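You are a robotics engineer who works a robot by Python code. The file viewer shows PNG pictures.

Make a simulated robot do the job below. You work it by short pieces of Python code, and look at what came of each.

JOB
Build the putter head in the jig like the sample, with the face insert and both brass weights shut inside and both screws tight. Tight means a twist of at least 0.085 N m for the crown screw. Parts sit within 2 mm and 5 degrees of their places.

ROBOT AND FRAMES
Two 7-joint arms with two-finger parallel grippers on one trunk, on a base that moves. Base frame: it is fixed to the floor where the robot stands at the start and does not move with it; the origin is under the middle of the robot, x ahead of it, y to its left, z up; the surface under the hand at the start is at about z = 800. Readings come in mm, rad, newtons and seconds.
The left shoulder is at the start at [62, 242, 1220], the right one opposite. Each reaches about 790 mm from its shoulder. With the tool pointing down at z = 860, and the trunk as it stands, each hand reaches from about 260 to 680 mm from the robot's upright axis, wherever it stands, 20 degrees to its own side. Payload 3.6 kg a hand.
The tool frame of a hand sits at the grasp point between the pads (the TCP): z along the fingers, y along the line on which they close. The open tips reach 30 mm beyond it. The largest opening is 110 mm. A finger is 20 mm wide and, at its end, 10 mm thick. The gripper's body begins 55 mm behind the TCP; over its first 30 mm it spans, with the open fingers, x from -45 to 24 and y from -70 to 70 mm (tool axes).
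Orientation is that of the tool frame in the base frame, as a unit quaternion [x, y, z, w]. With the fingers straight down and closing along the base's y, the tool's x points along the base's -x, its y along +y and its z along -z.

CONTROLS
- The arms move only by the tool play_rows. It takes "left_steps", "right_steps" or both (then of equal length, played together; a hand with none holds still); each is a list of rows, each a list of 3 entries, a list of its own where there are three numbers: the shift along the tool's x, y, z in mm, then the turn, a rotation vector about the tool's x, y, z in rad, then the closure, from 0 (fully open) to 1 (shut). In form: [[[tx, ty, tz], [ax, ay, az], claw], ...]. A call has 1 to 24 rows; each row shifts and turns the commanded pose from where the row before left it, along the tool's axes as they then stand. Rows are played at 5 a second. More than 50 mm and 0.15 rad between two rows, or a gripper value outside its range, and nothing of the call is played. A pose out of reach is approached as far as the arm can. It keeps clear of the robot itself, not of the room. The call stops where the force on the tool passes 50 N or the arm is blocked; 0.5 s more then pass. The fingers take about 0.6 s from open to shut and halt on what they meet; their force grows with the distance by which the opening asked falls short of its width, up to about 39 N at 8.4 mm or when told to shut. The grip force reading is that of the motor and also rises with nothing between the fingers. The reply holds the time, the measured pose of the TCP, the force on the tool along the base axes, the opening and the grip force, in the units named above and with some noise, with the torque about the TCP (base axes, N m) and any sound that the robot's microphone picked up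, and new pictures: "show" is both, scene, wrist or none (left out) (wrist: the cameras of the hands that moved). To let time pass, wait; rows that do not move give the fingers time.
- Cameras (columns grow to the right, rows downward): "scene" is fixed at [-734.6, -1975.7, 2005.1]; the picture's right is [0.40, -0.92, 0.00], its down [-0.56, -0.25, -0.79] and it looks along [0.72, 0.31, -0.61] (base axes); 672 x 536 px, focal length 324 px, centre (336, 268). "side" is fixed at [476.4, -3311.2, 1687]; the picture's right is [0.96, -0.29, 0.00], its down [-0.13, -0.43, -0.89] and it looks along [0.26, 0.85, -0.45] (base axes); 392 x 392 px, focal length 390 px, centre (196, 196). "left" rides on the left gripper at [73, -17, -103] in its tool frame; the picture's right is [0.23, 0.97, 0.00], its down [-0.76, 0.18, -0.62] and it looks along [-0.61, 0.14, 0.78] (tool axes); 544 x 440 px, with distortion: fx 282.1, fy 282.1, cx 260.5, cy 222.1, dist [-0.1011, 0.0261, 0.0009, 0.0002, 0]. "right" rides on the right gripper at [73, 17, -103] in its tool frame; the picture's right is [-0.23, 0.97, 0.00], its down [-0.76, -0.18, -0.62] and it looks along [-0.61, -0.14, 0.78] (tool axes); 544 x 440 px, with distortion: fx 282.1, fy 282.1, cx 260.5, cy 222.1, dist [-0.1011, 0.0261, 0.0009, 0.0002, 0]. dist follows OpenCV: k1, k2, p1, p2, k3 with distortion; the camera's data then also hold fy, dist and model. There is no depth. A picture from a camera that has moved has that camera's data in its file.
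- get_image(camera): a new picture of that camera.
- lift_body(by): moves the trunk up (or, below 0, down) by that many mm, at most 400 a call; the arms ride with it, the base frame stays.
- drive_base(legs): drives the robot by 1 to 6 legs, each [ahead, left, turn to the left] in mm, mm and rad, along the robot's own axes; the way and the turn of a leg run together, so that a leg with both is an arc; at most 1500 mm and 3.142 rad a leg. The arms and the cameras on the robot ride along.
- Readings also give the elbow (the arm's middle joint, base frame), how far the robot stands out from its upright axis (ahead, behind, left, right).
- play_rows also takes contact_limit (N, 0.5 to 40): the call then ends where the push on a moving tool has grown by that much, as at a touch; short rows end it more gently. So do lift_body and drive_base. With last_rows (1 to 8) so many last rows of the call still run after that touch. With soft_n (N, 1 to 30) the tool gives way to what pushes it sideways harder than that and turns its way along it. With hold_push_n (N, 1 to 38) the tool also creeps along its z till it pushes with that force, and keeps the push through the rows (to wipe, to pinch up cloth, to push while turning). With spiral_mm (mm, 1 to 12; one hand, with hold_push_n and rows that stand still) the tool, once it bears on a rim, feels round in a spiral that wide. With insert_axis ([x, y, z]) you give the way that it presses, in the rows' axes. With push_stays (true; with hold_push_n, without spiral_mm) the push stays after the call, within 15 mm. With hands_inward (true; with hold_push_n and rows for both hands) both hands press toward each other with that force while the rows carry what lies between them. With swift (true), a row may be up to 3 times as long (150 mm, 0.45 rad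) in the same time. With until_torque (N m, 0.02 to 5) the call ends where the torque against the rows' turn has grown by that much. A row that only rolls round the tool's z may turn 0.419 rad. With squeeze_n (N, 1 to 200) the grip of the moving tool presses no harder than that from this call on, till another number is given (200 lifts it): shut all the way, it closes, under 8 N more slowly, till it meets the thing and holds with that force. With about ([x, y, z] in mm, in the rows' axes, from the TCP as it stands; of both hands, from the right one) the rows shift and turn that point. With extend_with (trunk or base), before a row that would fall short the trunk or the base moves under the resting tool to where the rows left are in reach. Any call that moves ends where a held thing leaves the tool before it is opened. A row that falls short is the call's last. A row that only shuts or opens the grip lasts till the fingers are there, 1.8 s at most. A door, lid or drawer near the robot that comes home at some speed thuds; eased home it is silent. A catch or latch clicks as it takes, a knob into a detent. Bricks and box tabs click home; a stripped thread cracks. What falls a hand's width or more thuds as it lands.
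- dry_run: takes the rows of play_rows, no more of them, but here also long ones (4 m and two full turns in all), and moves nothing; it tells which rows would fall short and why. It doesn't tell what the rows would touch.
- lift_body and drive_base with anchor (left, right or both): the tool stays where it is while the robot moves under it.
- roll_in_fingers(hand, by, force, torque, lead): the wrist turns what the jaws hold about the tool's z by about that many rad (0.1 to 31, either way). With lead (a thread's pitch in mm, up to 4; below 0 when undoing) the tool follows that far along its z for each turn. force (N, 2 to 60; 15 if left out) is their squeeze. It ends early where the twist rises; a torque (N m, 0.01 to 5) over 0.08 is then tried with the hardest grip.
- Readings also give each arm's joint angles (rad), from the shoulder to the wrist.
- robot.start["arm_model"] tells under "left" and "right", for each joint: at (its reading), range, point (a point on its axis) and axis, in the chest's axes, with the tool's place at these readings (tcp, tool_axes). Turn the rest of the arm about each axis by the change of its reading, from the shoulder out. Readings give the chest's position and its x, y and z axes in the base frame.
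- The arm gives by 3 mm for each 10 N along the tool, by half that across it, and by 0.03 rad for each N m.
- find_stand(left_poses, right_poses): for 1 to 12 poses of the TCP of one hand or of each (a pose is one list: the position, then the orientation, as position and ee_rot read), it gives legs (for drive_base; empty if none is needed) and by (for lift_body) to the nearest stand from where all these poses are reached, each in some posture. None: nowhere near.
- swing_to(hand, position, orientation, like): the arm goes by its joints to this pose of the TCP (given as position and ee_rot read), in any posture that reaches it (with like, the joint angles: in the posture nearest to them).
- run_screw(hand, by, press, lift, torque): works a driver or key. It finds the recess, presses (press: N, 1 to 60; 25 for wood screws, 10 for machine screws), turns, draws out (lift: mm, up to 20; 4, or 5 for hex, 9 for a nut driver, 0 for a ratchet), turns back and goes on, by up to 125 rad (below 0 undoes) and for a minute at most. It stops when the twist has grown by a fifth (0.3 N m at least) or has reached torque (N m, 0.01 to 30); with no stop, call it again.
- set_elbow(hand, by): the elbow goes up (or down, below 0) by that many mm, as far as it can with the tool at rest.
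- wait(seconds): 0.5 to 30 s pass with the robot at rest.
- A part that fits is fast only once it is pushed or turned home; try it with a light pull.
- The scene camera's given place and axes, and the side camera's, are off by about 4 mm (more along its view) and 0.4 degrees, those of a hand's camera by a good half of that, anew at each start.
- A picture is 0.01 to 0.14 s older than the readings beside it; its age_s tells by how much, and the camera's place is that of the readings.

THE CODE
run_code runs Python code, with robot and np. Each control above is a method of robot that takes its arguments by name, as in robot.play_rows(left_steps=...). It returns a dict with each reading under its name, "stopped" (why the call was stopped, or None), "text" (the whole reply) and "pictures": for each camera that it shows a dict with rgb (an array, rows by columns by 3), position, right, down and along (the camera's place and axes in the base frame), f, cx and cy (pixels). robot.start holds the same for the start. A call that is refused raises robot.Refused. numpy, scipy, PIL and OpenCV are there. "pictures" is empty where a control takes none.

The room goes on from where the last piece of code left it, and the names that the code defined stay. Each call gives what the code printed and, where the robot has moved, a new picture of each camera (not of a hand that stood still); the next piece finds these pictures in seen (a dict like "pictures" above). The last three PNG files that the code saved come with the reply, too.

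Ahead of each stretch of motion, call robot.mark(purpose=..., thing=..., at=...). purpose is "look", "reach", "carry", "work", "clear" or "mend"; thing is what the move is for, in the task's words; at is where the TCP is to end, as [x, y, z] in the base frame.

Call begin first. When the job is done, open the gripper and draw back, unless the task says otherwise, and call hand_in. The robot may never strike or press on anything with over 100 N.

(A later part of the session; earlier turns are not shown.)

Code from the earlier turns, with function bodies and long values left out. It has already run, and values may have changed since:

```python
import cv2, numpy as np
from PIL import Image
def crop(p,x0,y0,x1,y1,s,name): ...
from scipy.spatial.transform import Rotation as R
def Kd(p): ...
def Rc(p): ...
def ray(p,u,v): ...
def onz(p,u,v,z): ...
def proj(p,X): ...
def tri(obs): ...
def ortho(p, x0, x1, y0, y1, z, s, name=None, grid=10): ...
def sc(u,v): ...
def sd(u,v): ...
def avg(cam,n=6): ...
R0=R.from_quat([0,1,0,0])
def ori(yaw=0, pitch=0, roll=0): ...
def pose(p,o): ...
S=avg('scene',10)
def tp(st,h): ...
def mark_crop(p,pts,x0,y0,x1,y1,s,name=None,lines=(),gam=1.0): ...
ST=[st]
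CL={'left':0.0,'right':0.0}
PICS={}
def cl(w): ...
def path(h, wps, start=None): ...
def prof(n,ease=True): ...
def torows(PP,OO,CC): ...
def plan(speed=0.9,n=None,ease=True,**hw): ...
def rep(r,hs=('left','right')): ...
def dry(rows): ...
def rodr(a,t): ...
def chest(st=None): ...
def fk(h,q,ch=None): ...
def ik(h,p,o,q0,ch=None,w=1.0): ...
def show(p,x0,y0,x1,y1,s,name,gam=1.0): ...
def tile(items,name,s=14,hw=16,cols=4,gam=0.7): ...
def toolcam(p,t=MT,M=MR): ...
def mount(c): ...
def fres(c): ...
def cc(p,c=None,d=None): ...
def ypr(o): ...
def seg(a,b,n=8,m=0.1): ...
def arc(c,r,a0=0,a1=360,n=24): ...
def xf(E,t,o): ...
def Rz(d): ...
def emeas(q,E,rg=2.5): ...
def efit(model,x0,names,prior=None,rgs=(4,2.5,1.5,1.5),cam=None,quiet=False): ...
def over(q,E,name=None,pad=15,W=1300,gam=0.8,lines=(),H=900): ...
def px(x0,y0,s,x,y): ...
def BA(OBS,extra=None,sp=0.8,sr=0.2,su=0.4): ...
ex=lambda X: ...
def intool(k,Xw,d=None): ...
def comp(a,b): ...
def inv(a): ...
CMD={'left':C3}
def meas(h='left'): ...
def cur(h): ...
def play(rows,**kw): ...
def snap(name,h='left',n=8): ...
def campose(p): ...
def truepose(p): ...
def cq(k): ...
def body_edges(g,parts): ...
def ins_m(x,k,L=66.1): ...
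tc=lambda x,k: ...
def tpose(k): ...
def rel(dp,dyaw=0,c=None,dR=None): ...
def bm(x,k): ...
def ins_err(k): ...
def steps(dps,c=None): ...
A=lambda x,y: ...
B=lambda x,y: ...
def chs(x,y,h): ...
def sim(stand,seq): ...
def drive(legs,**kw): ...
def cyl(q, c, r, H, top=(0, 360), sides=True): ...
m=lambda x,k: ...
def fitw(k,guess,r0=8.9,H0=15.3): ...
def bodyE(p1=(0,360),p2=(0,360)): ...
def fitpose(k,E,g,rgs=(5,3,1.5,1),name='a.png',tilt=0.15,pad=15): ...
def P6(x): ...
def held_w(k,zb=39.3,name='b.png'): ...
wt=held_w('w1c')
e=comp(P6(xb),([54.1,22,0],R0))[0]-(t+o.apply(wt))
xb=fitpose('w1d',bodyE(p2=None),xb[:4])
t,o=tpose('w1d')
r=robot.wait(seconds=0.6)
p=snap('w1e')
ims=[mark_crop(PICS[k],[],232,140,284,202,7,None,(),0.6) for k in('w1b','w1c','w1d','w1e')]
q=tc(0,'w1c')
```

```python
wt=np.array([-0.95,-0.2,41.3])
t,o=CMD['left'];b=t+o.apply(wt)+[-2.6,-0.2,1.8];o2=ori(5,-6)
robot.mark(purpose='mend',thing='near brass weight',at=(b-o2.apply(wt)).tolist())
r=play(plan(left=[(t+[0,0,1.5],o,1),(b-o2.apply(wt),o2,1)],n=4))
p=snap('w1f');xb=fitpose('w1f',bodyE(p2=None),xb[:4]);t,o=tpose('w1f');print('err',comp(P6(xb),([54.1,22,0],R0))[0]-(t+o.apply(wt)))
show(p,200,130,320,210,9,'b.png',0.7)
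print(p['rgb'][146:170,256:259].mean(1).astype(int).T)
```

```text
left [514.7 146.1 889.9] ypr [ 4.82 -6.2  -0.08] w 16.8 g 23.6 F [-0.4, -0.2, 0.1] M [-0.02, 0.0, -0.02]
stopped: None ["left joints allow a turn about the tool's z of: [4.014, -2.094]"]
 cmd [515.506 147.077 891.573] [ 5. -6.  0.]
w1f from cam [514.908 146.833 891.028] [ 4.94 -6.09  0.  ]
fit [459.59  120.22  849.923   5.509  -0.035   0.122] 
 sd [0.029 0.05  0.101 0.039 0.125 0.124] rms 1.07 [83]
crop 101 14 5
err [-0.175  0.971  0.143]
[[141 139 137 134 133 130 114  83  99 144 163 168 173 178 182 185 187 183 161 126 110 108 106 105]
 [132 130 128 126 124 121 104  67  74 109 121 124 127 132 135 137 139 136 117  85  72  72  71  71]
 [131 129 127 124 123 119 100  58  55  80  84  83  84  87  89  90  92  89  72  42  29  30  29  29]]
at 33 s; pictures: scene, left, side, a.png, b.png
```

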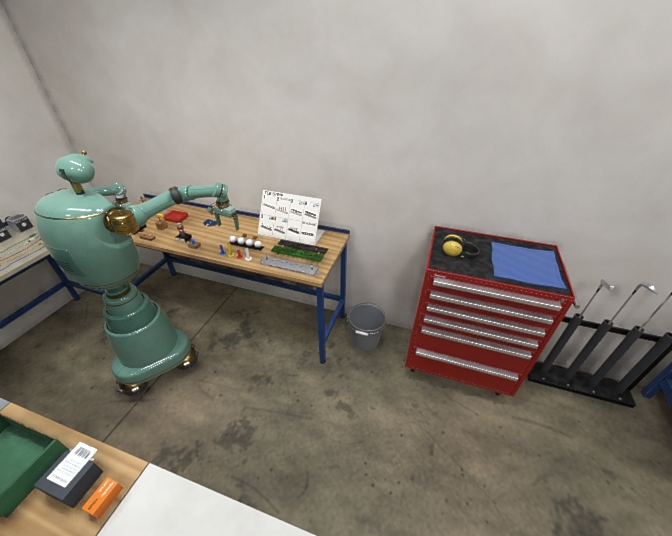

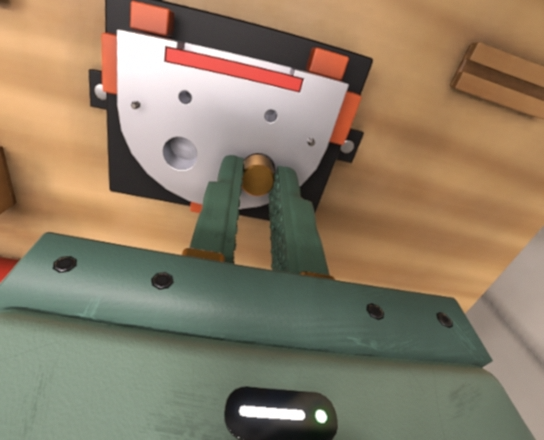

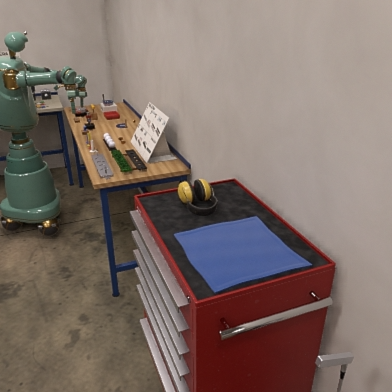

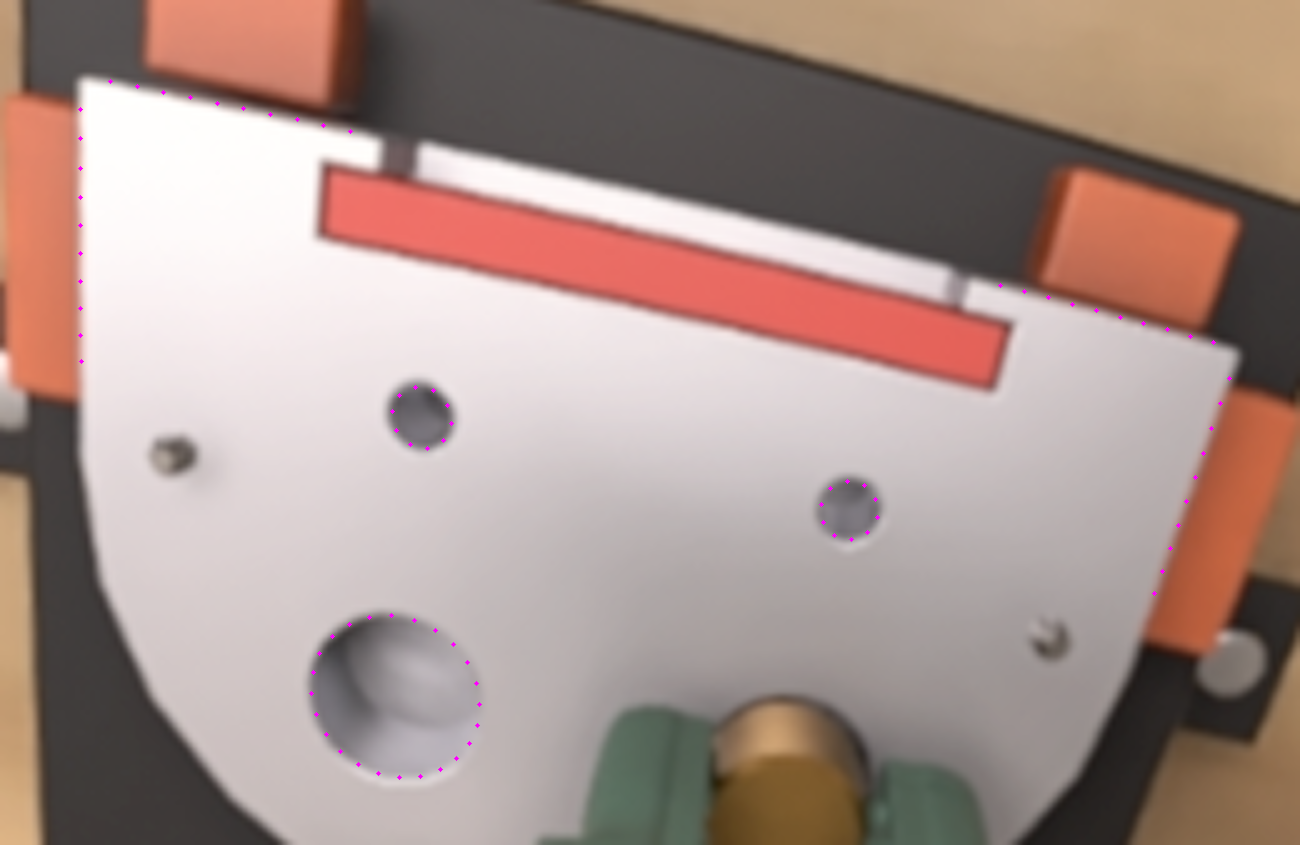

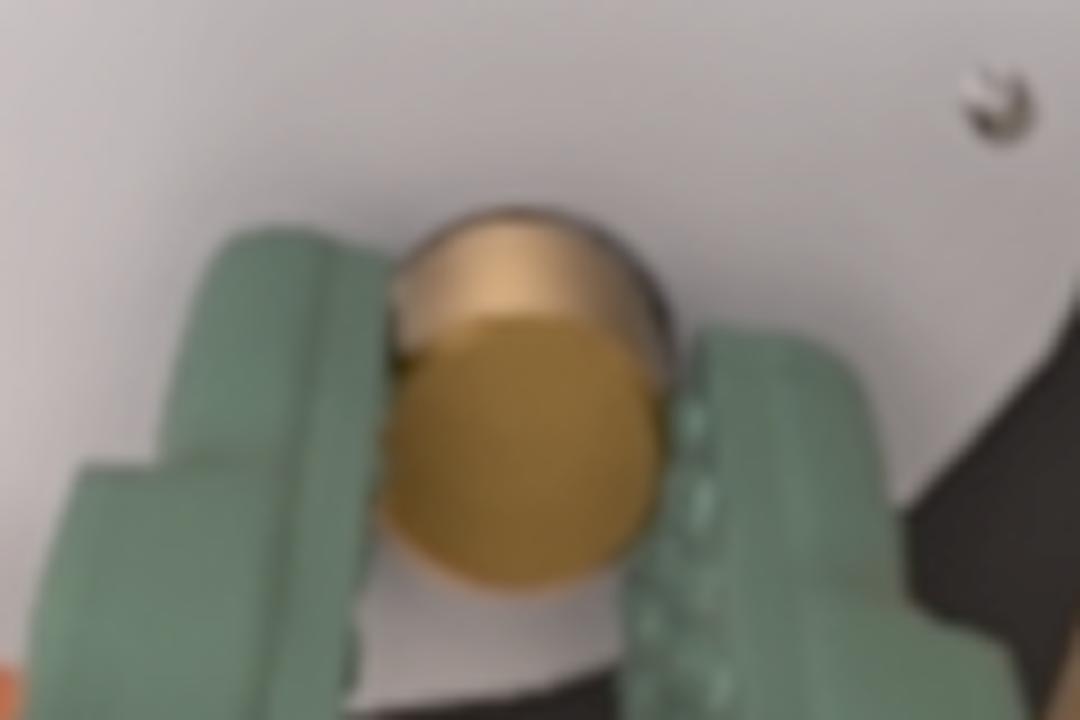

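```python
robot.mark(purpose='carry',thing='near brass weight',at=[515.2,147.7,884.5])
r=play(steps([[-.25,.6,-.3],[0,0,-1],[0,0,-1.2],[0,0,-1.4],[0,0,-1.6],[0,0,-1.5]]),contact_limit=5)
p=snap('w1g');xb=fitpose('w1g',bodyE(p2=None),xb[:4],name=None);t,o=tpose('w1g');print('err',comp(P6(xb),([54.1,22,0],R0))[0]-(t+o.apply(wt)))
show(p,200,130,320,210,9,'b.png',0.7)
```

```text
left [514.5 146.8 882.1] ypr [ 4.82 -6.2  -0.08] w 16.8 g 23.4 F [-0.2, 0.5, -1.1] M [0.0, -0.01, 0.01]
stopped: None ["left joints allow a turn about the tool's z of: [4.014, -2.094]"]
 cmd [515.256 147.677 884.573] [ 5. -6.  0.]
w1g from cam [514.728 147.537 883.81 ] [ 4.93 -6.05 -0.01]
fit [459.626 120.151 849.094   5.572   0.022   0.161] 
 sd [0.028 0.05  0.095 0.037 0.12  0.12 ] rms 0.96 [79]
err [-0.019  0.262  6.495]
at 35 s; pictures: scene, left, side, b.png
```

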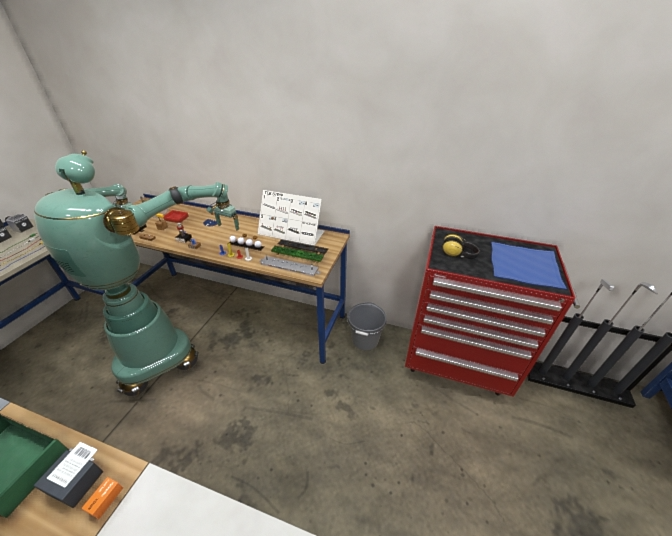

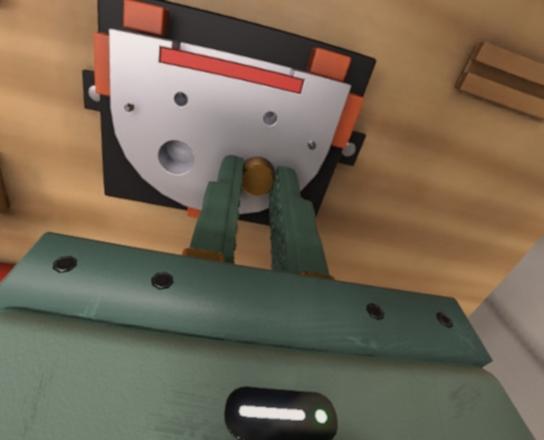

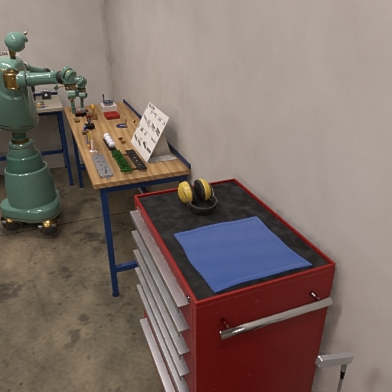

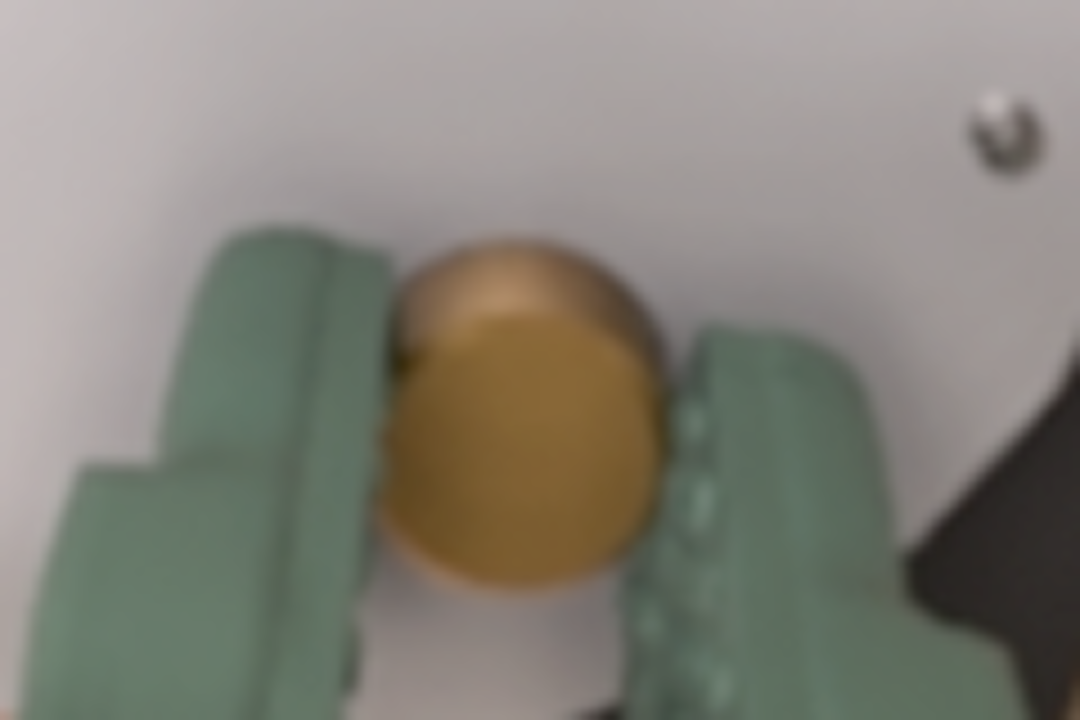

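```python
robot.mark(purpose='clear',thing='near brass weight',at=[513,147,915])
rows=steps([[0,0,0],[0,0,0.5]],c=cl(32))
t,o=CMD['left'];CL['left']=cl(32)
rows['left_steps']+=plan(left=[([513,147,915],ori(5,0),cl(34))],speed=0.35)['left_steps']
r=play(rows)
p=snap('w1h');show(p,110,20,360,200,5,'a.png',0.9)
```

```text
left [511.8 147.3 914.7] ypr [ 4.81 -0.23  0.01] w 34.4 g 0.0 F [0.3, 0.5, 0.6] M [-0.06, -0.01, 0.01]
stopped: None ["left joints allow a turn about the tool's z of: [4.014, -1.92]"]
 cmd [513.  147.  915.5] [5. 0. 0.]
w1h from cam [512.731 147.155 915.185] [ 4.93 -0.12 -0.  ]
at 36 s; pictures: scene, left, side, a.png
```

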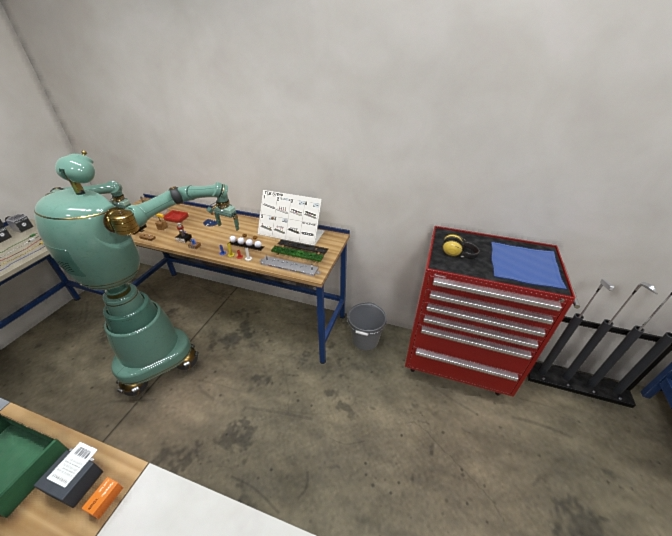

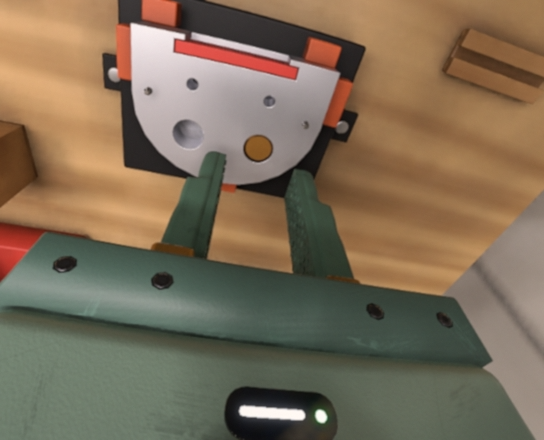

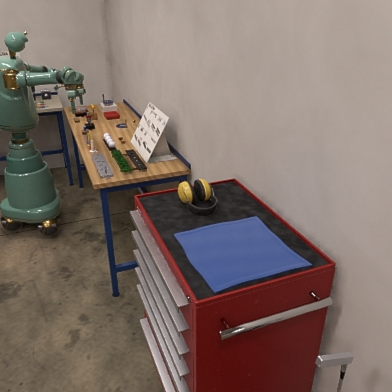

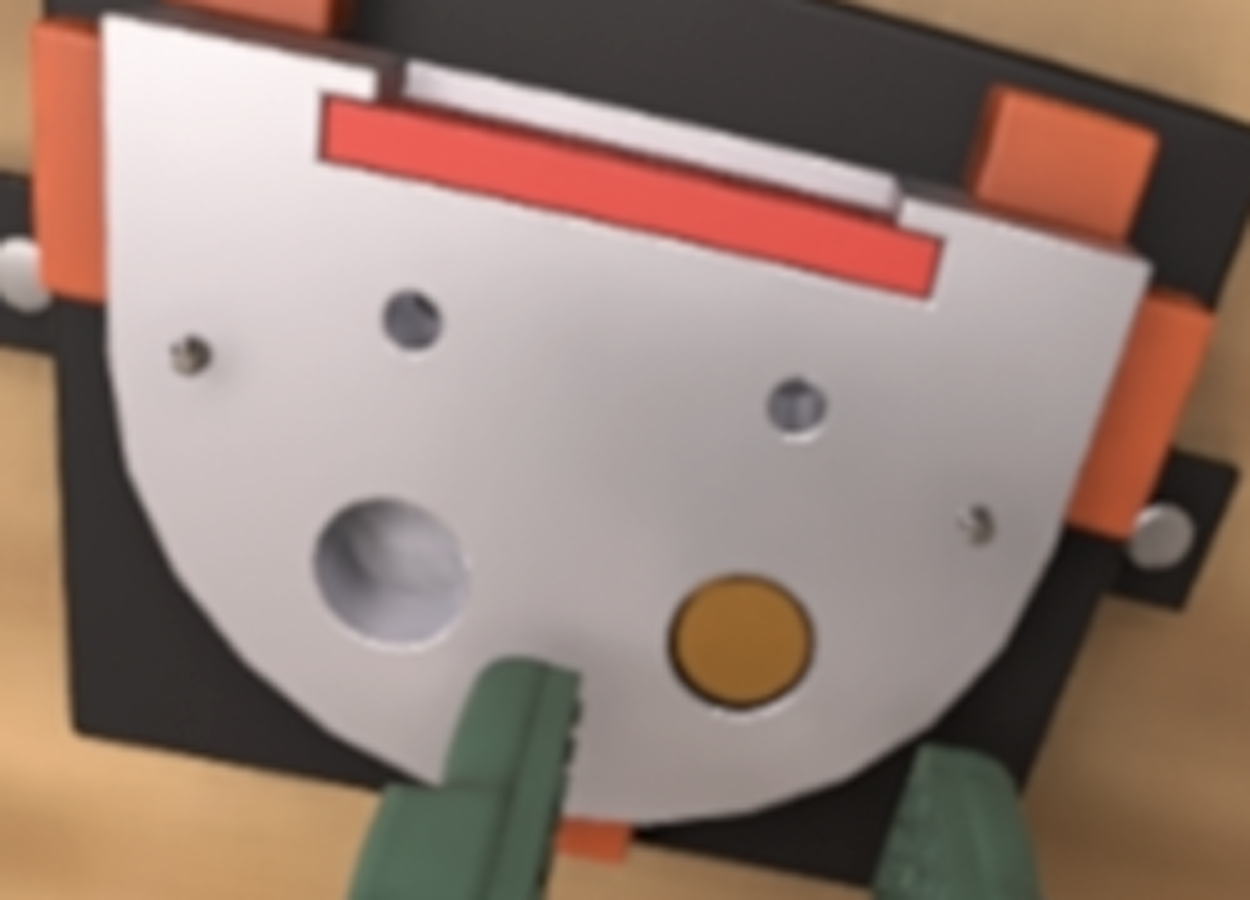

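```python
def blob(p,u,v,hw=3):
    u0,v0=int(round(u)),int(round(v));im=p['rgb'][v0-hw:v0+hw+1,u0-hw:u0+hw+1].astype(float).sum(2);w=np.clip(np.percentile(im,70)-im-15,0,None)
    yy,xx=np.mgrid[-hw:hw+1,-hw:hw+1];return u0+(w*xx).sum()/w.sum(),v0+(w*yy).sum()/w.sum()
n_=np.array(blob(S,*px(130,185,12,405,608)));f_=np.array(blob(S,*px(130,185,12,988,340)))
off=proj(S,[513,-156.5,805])[0]-n_;print(off)
FW=onz(S,*(f_+off),805);print('far weight',FW)
print('hosel foot',onz(S,*(np.array(px(130,185,12,1053,440))+off),803),'crown mid',onz(S,*(np.array(px(130,185,12,965,452))+off),803))
def sim(stand,seq,dz=0,q=None):
    ch=chs(*stand);ch=(ch[0]+[0,0,dz],ch[1]);q=np.array(ST[-1]['left_joint angles']) if q is None else q;t,M,_=fk('left',q,ch);y0=ypr(R.from_matrix(M))[0]
    for nm,p1,y1 in seq:
        p1=np.array(p1,float);n=int(max(np.linalg.norm(p1-t)/50,abs(y1-y0)/12))+1;em=0
        for s in np.linspace(0,1,n+1)[1:]:
            q,e=ik('left',t+(p1-t)*s,ori(y0+(y1-y0)*s),q,ch);em=max(em,e)
        t=p1;y0=y1
        print('  ',nm,q.round(2),'err %.0f'%em,'elbow',fk('left',q,ch)[2][3].round())
seq=[('w2',[FW[0],FW[1],840],0),('up',[680,-80,1000],0),('p',[515,104,885],5),('up',[680,-80,1000],-30),('cr',[783,-328,832],-90),('up',[750,-200,1000],-90)]
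for stand in ((265,-440,-12),(275,-460,-8)):
    print(stand);sim(stand,seq)
print(robot.find_stand(left_poses=[pose([FW[0],FW[1],840],ori(0)),pose([515,104,885],ori(5)),pose([783,-328,832],ori(-90))])['text'])
print(ST[-1]['text'])
```

```text
[0.913 2.949]
far weight [ 894.186 -249.113  805.   ]
hosel foot [ 814.803 -364.502  803.   ] crown mid [ 782.088 -325.15   803.   ]
(265, -440, -12)
   w2 [ 1.2   0.61 -1.29  1.01  1.72 -1.62  1.08] err 0 elbow [ 647. -116. 1101.]
   up [ 1.24  1.65 -1.26  2.16  2.06 -1.74  1.26] err 0 elbow [ 447.   88. 1227.]
   p [ 1.3   2.14 -1.93  1.98  1.75 -1.    0.39] err 0 elbow [ 298.   84. 1265.]
   up [ 1.35  1.65 -1.36  2.16  2.06 -1.75  0.74] err 0 elbow [ 447.   89. 1225.]
   cr [ 1.17  0.69 -1.46  1.57  1.65 -1.62  0.02] err 0 elbow [ 634.  -91. 1095.]
   up [ 1.45  1.19 -1.38  1.99  2.09 -1.92  0.05] err 0 elbow [ 570.   27. 1191.]
(275, -460, -8)
   w2 [ 1.22  0.55 -1.3   0.97  1.72 -1.63  1.03] err 0 elbow [ 641. -128. 1100.]
   up [ 1.26  1.58 -1.26  2.12  2.07 -1.78  1.23] err 0 elbow [ 438.   76. 1219.]
   p [ 1.27  2.06 -1.88  1.92  1.8  -1.02  0.35] err 0 elbow [ 296.   72. 1262.]
   up [ 1.37  1.58 -1.36  2.12  2.07 -1.78  0.71] err 0 elbow [ 438.   76. 1218.]
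   cr [ 1.17  0.65 -1.45  1.55  1.65 -1.63 -0.02] err 0 elbow [ 623.  -97. 1092.]
   up [ 1.45  1.14 -1.38  1.96  2.1  -1.93  0.01] err 0 elbow [ 559.   18. 1189.]
legs: [[300.0, -150.0, 0.0], [0.0, 0.0, -0.262]]
by: 0.0
t: 36.3
left_position: [511.8, 147.3, 914.7]
left_ee_rot: [-0.042, 0.999, 0.0, -0.002]
left_wrist_force: [0.3, 0.5, 0.6]
left_moment: [-0.06, -0.01, 0.01]
left_width: 34.4
left_grasp_force: 0.0
left_joint angles: [1.18, 1.127, -1.246, 1.559, 1.888, -1.721, 1.021]
left_elbow: [239.4, 233.9, 1147.9]
right_position: [450.9, -813.1, 1096.6]
right_ee_rot: [0.0, 1.0, 0.0, -0.001]
right_wrist_force: [-0.4, 0.4, 1.0]
right_moment: [0.04, 0.02, -0.02]
right_width: 109.7
right_grasp_force: 0.0
right_joint angles: [1.679, -0.047, 1.349, 1.581, 0.771, 2.246, 0.803]
right_elbow: [411.0, -534.4, 1221.8]
left joints allow a turn about the tool's z of: [4.014, -1.92]
trunk travel left (down, up): [-336.0, 427.0]
robot x, y, heading: [34.0, -276.6, 0.003]
stands out: [537.0, 288.0, 579.0, 605.0]
chest position: [77.8, -277.2, 1222.8]
chest axes: [[0.993, 0.0002, -0.1179], [-0.0002, 1.0, -0.0001], [0.1179, 0.0001, 0.993]]
at 36 s; pictures: scene, side
```

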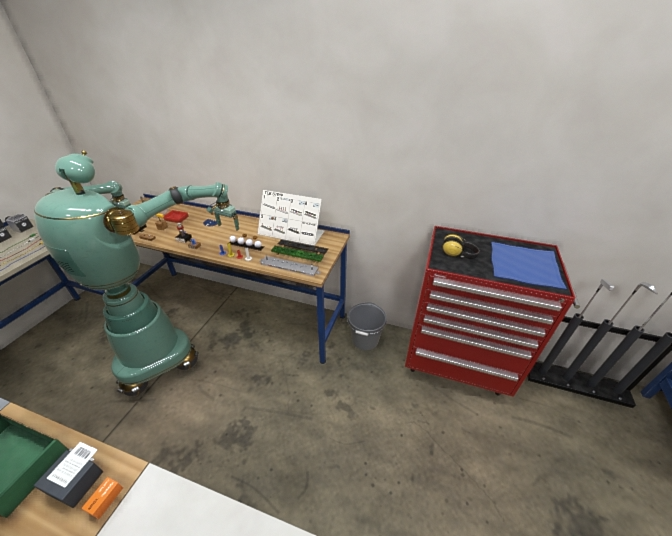

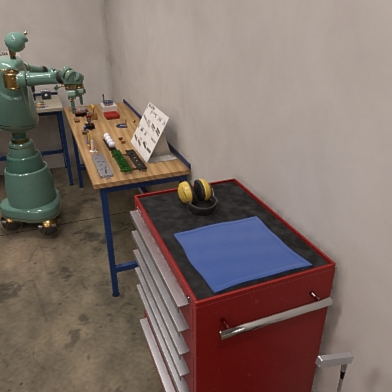

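```python
def leg_to(x,y,h):
    b=ST[-1]['robot x, y, heading'];th=np.radians(h)-b[2];d=Rz(-np.degrees(b[2]+th/2)).apply([x-b[0],y-b[1],0])/np.sinc(th/2/np.pi)
    return [[float(d[0]),float(d[1]),float(th)]]
robot.mark(purpose='reach',thing='far brass weight',at=[894,-249,840])
r=play(plan(left=[([535,122,965],ori(6),cl(34)),([595,55,1005],ori(8),cl(34))],speed=0.8))
r=drive(leg_to(245,-450,-10))
p=snap('w2a');show(p,20,0,360,220,4,'a.png',0.8)
```

```text
left [ 593.7   54.9 1003.6] ypr [ 7.68 -0.11  0.12] w 34.4 g 0.2 F [0.0, -0.6, -0.3] M [0.02, -0.04, -0.02]
stopped: None ["left joints allow a turn about the tool's z of: [4.712, -1.745]"]
 cmd [ 595.   55. 1005.] [8. 0. 0.]
left [ 853.7 -223.6 1003.7] ypr [-2.52  0.   -0.11] w 34.4 g 0.0 F [-0.1, 0.1, 0.2] M [-0.01, 0.0, -0.01]
stopped: None []
base [ 243.9   -452.6     -0.175] cmd [ 854.75  -225.571 1005.   ] [-2.2  0.   0. ] chest [286.8, -460.0, 1221.3]
w2a from cam [ 854.141 -224.856 1004.45 ] [-2.3  -0.01 -0.01]
at 42 s; pictures: scene, right, left, side, a.png
```

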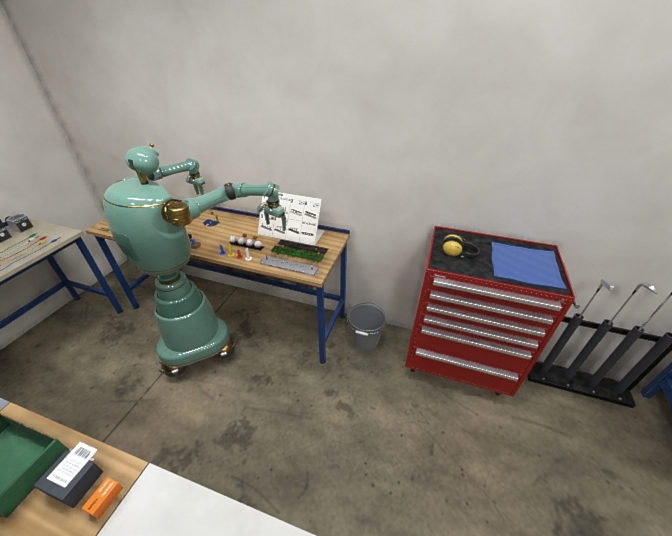

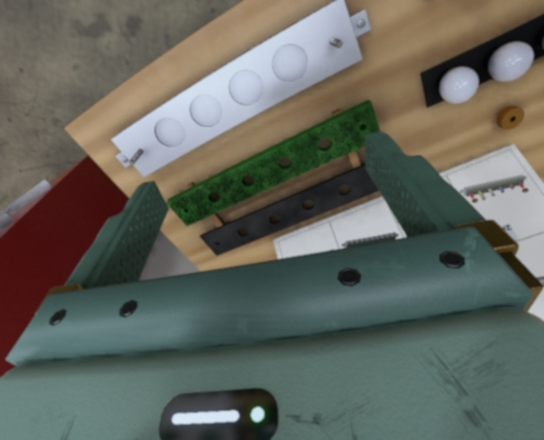

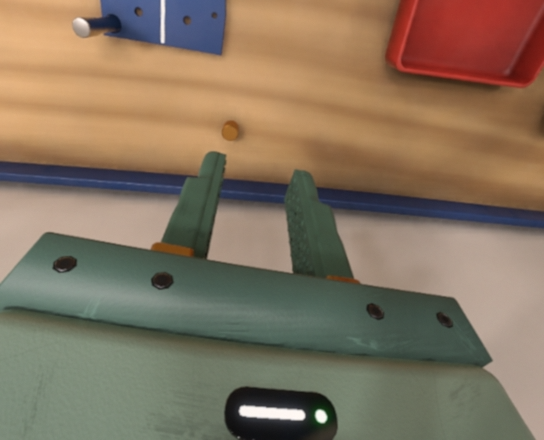

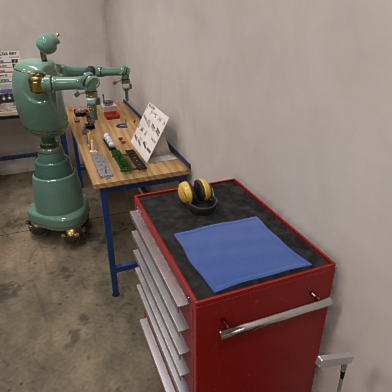

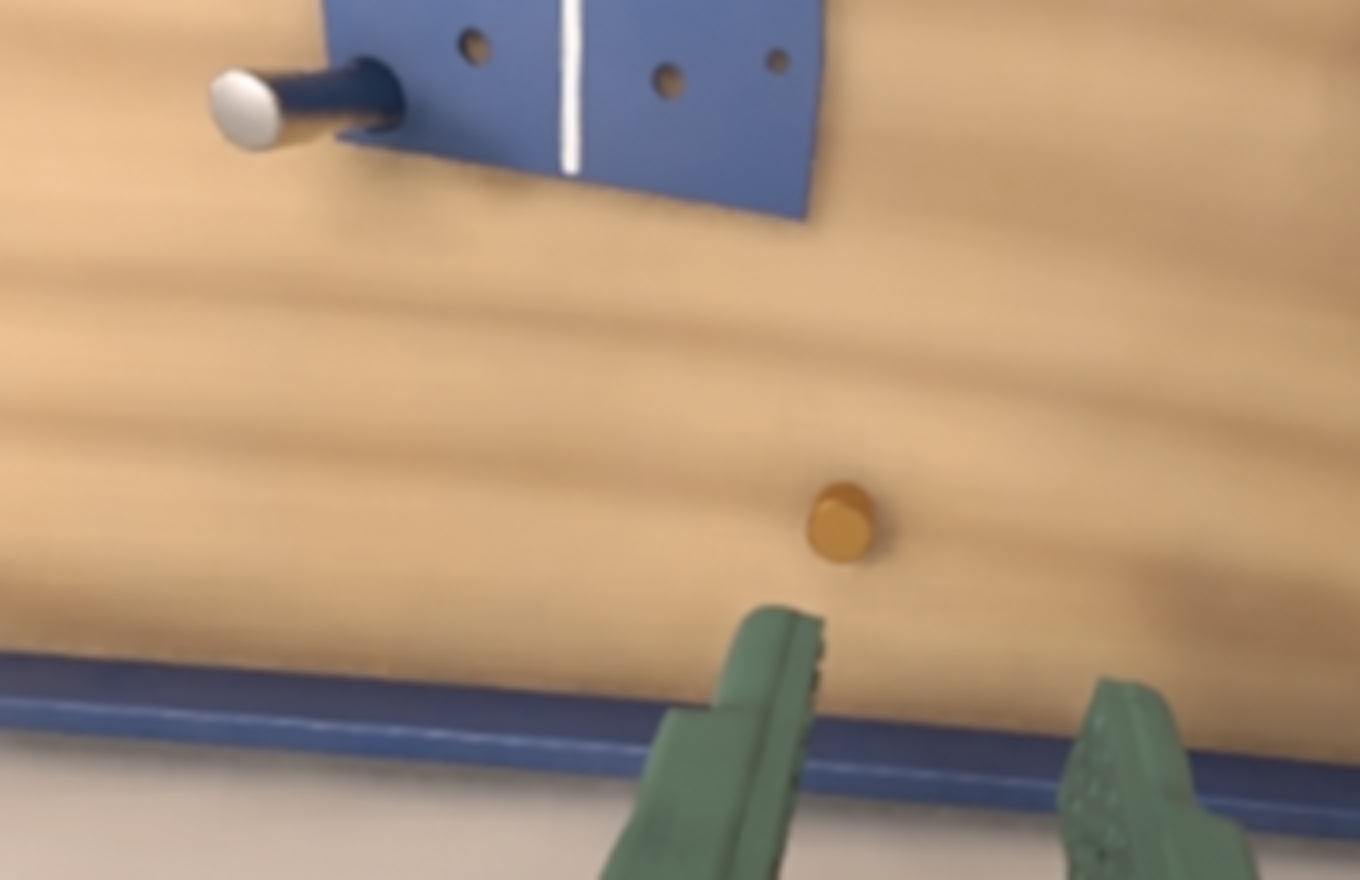

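```python
def wmodel(q,c,H=17.2):
    v=q['position'][:2]-np.array(c[:2]);a=np.degrees(np.arctan2(v[1],v[0]))
    return np.vstack([arc([c[0],c[1],c[2]+.9],8.85,a-70,a+70,14),arc([c[0],c[1],c[2]+H-.9],8.85,a+100,a+260,16)])
def fitw(k,g,rgs=(3,1.5,1)):
    m=lambda x,k:wmodel(cq(k),[x[0],x[1],g[2]],x[2])
    x=efit(m,[g[0],g[1],17.2],[k],prior=lambda x:(x[2]-17.2)/.7,cam=lambda x,k:cq(k),rgs=rgs)
    over(cq(k),m(x,k),'a.png',pad=30,H=600);t,o=tpose(k);X=np.array([x[0],x[1],g[2]]);print('bottom in tool',o.inv().apply(X-t));return X
fitw('w1b',[513.5,-156.5,798])
g=onz(cq('w2a'),*px(20,0,4,840,528),815);X2=fitw('w2a',[g[0],g[1],798],(2,1))
tg=CMD['left'][0]+np.array([X2[0]-.5,X2[1],839.3])-tpose('w2a')[0];print(tg)
rows=plan(left=[(tg+[-3,2,45],ori(0),cl(34)),(tg,ori(0),cl(34))],speed=0.6);r=dry(rows)
if 'every row' in r['text']:
    robot.mark(purpose='reach',thing='far brass weight',at=tg.tolist())
    r=play(rows);p=snap('w2b');X2=fitw('w2b',X2,(5,3,1.5,1))
```

```text
fit [ 513.302 -156.558   16.167] 
 sd [0.062 0.061 0.136] rms 0.75 [29]
crop 210 122 5
bottom in tool [ 0.656 -0.119 41.234]
fit [ 896.216 -247.929   17.257] 
 sd [0.109 0.112 0.348] rms 0.61 [29]
crop 191 89 7
bottom in tool [-43.004 -21.318 206.447]
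[ 896.325 -248.644  839.85 ]
8 rows: every row is in reach
left [ 894.6 -246.6  839.2] ypr [-0.57 -0.11 -0.  ] w 34.4 g 0.1 F [0.4, -0.5, -0.2] M [-0.01, 0.03, 0.01]
stopped: None ["left joints allow a turn about the tool's z of: [3.84, -2.094]"]
 cmd [ 896.325 -248.644  839.85 ] [0. 0. 0.]
w2b from cam [ 895.719 -247.902  839.2  ] [-0.19 -0.04 -0.01]
fit [ 896.585 -247.889   16.199] 
 sd [0.061 0.066 0.147] rms 1.04 [29]
crop 209 124 5
bottom in tool [-0.898  0.021 41.199]
at 44 s; pictures: scene, left, side, a.png
```

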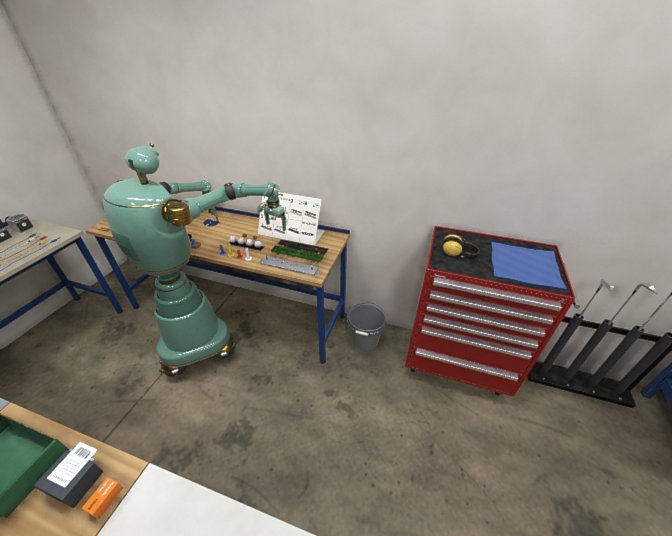

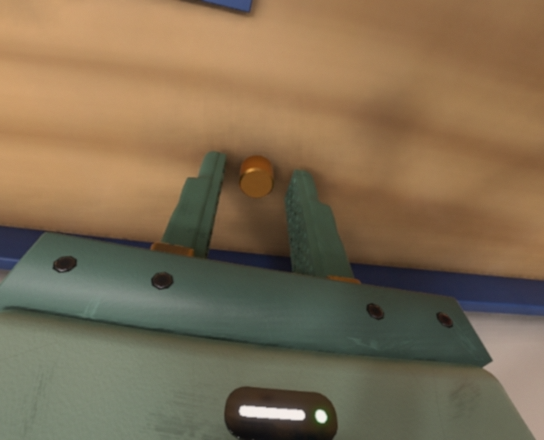

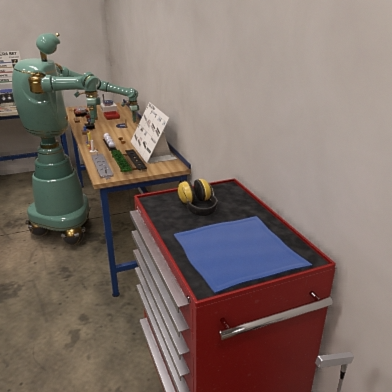

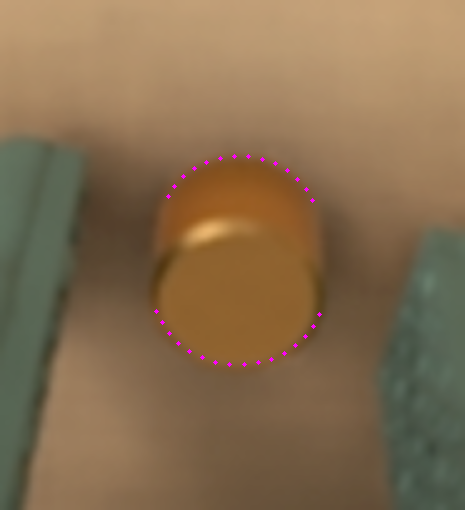

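```python
r=play(steps([[0,0,0]],c=1.0),squeeze_n=30)
rows=plan(left=[([894,-247,875],ori(0),1),([800,-160,985],ori(1),1),([600,45,995],ori(4),1),([518,102,930],ori(5),1),([515,103.6,912],ori(5),1),([515,103.6,897],ori(5),1)],speed=0.8)
d_=dry(rows)
if 15<r['left_width']<19 and 'every row' in d_['text']:
    robot.mark(purpose='carry',thing='far brass weight',at=[515,103.6,884])
    r=play(rows)
    p=snap('w2c');show(p,130,20,420,220,4,'b.png',0.9)
```

```text
left [ 894.4 -246.9  839.7] ypr [-0.57 -0.11 -0.  ] w 16.8 g 27.7 F [0.34, 0.0, 0.36] M [0.01, -0.01, -0.02]
stopped: None ["left joints allow a turn about the tool's z of: [3.84, -2.094]"]
 cmd [ 896.325 -248.644  839.85 ] [0. 0. 0.]
19 rows: every row is in reach
left [518.1 109.3 894.9] ypr [4.59 0.23 0.11] w 16.8 g 28.0 F [0.4, 0.6, 0.4] M [-0.01, 0.0, 0.0]
stopped: None ["left joints allow a turn about the tool's z of: [3.491, -2.618]"]
 cmd [515.  103.6 897. ] [5. 0. 0.]
w2c from cam [515.814 105.779 896.247] [4.86 0.07 0.01]
at 49 s; pictures: scene, left, side, b.png
```

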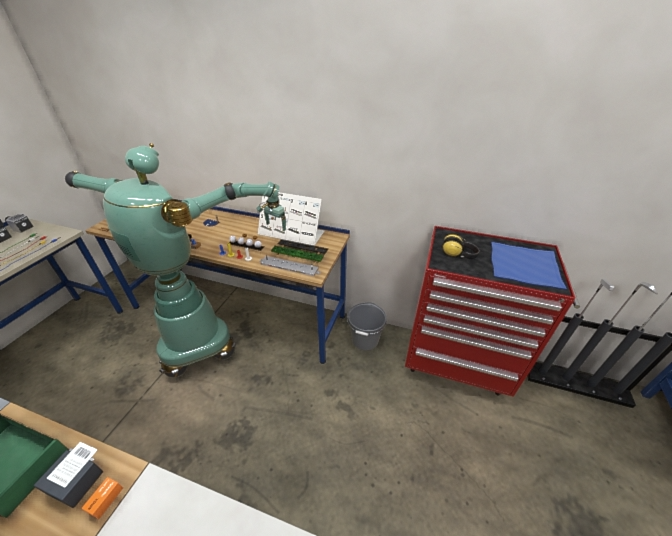

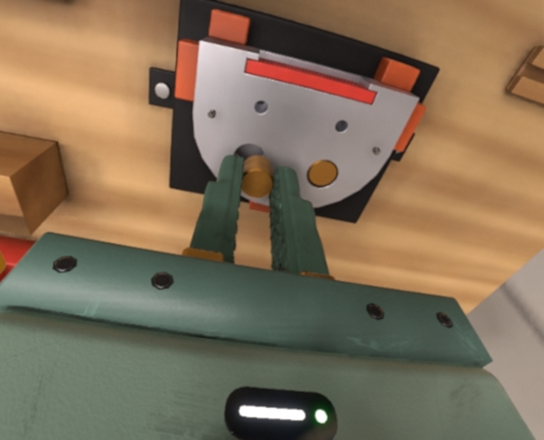

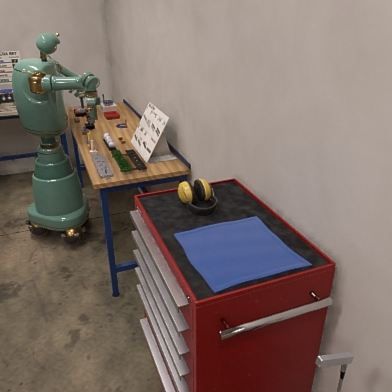

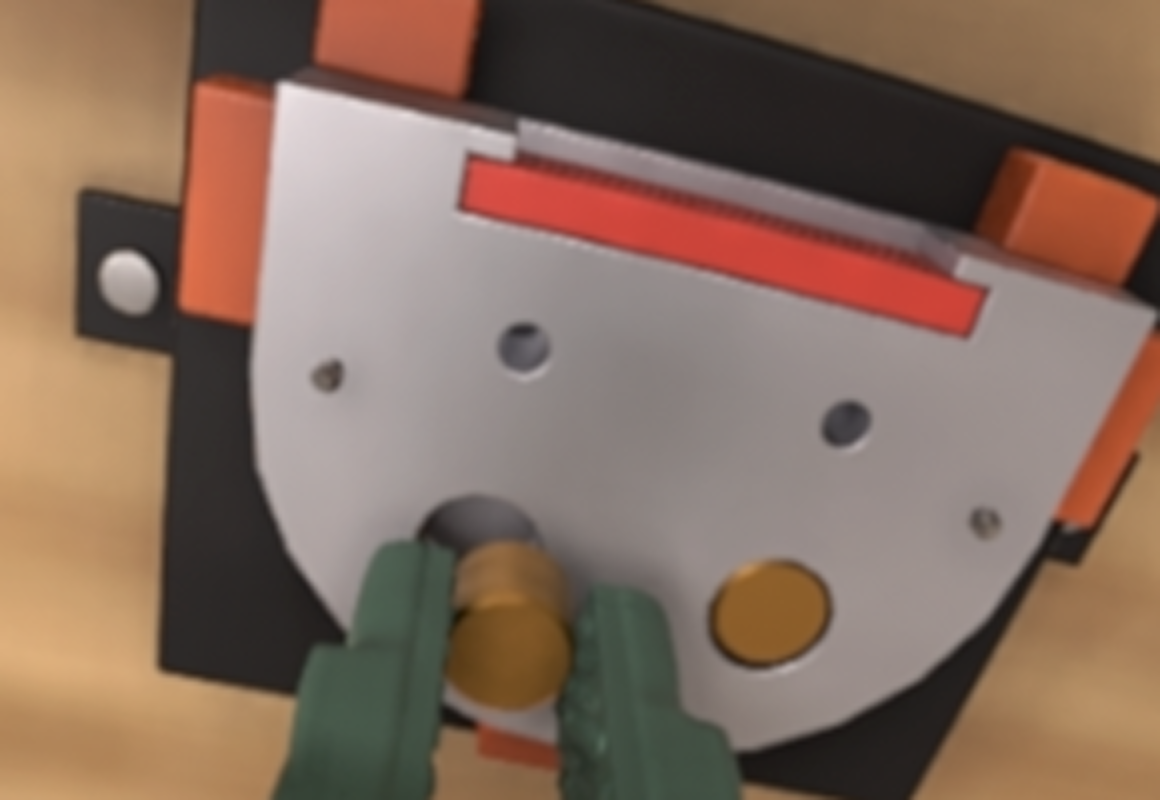

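```python
def sync(dyaw=0):
    CMD['left']=(meas()[0],Rz(dyaw)*CMD['left'][1])
sync(-0.45);PICS['w2c']['cmd']=CMD['left'];PICS['w2c'].pop('tp',None)
def guess_body(k,uvr,uvl,z=849.4):
    a=onz(cq(k),*uvr,z);b=onz(cq(k),*uvl,z);yaw=np.degrees(np.arctan2(-(b-a)[0],(b-a)[1]));c=(a+b)/2-Rz(yaw).apply([24.15,0,0]);return [*c,yaw]
xb=fitpose('w2c',bodyE(p1=(140,220),p2=(90,270)),guess_body('w2c',(260.6,106.5),(341.3,125.5)),rgs=(3,2,1.5,1))
def held_w(k,zb=41.2,name='b.png'):
    q=tc(0,k);a=np.degrees(np.arctan2(q['position'][1],q['position'][0]))
    m=lambda x,k:np.vstack([arc([x[0],x[1],zb-.9],8.85,a-60,a+60,12),arc([x[0],x[1],zb-x[2]+.9],8.85,a+120,a+240,12)])
    x=efit(m,[-0.9,0,16.2],[k],rgs=(1.5,1),cam=tc);over(q,m(x,k),name,W=600,H=600);return np.array([x[0],x[1],zb])
wt=held_w('w2c')
def werr(k): 
    t,o=tpose(k);e=comp(P6(xb),([54.1,-22,0],R0))[0]-(t+o.apply(wt));print('err',e);return e
e=werr('w2c')
if np.abs(e[:2]).max()<8 and -9<e[2]<-3:
    dz=e[2]+1.2
    r=play(steps([[e[0]*.6,e[1]*.6,dz*.3],[e[0]*.4,e[1]*.4,dz*.3],[0,0,dz*.4]]))
    p=snap('w2d');xb=fitpose('w2d',bodyE(p1=None,p2=(90,270)),xb[:4]);e=werr('w2d');show(p,200,130,320,210,9,'c.png',0.7)
```

```text
fit [460.44  120.904 849.224   5.478   0.222   0.249] 
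 sd [0.035 0.048 0.119 0.046 0.132 0.125] rms 0.94 [76]
crop 179 25 5
fit [-0.934  0.294 16.566] 
 sd [0.07  0.081 0.155] rms 0.81 [23]
crop 227 139 8
err [-2.238 -5.413 -4.87 ]
left [513.6 103.3 891.7] ypr [4.59 0.12 0.11] w 16.8 g 27.5 F [-0.2, 0.3, -0.9] M [0.01, 0.02, 0.03]
stopped: None ["left joints allow a turn about the tool's z of: [3.491, -2.618]"]
 cmd [515.863 103.887 891.23 ] [4.55 0.   0.  ]
w2d from cam [514.777 103.701 891.401] [4.58 0.06 0.02]
fit [461.002 121.13  848.69    5.437   0.137   0.167] 
 sd [0.036 0.046 0.124 0.046 0.131 0.126] rms 0.78 [70]
crop 187 38 5
err [ 1.217  0.268 -1.705]
at 50 s; pictures: scene, left, side, b.png, a.png, c.png
```

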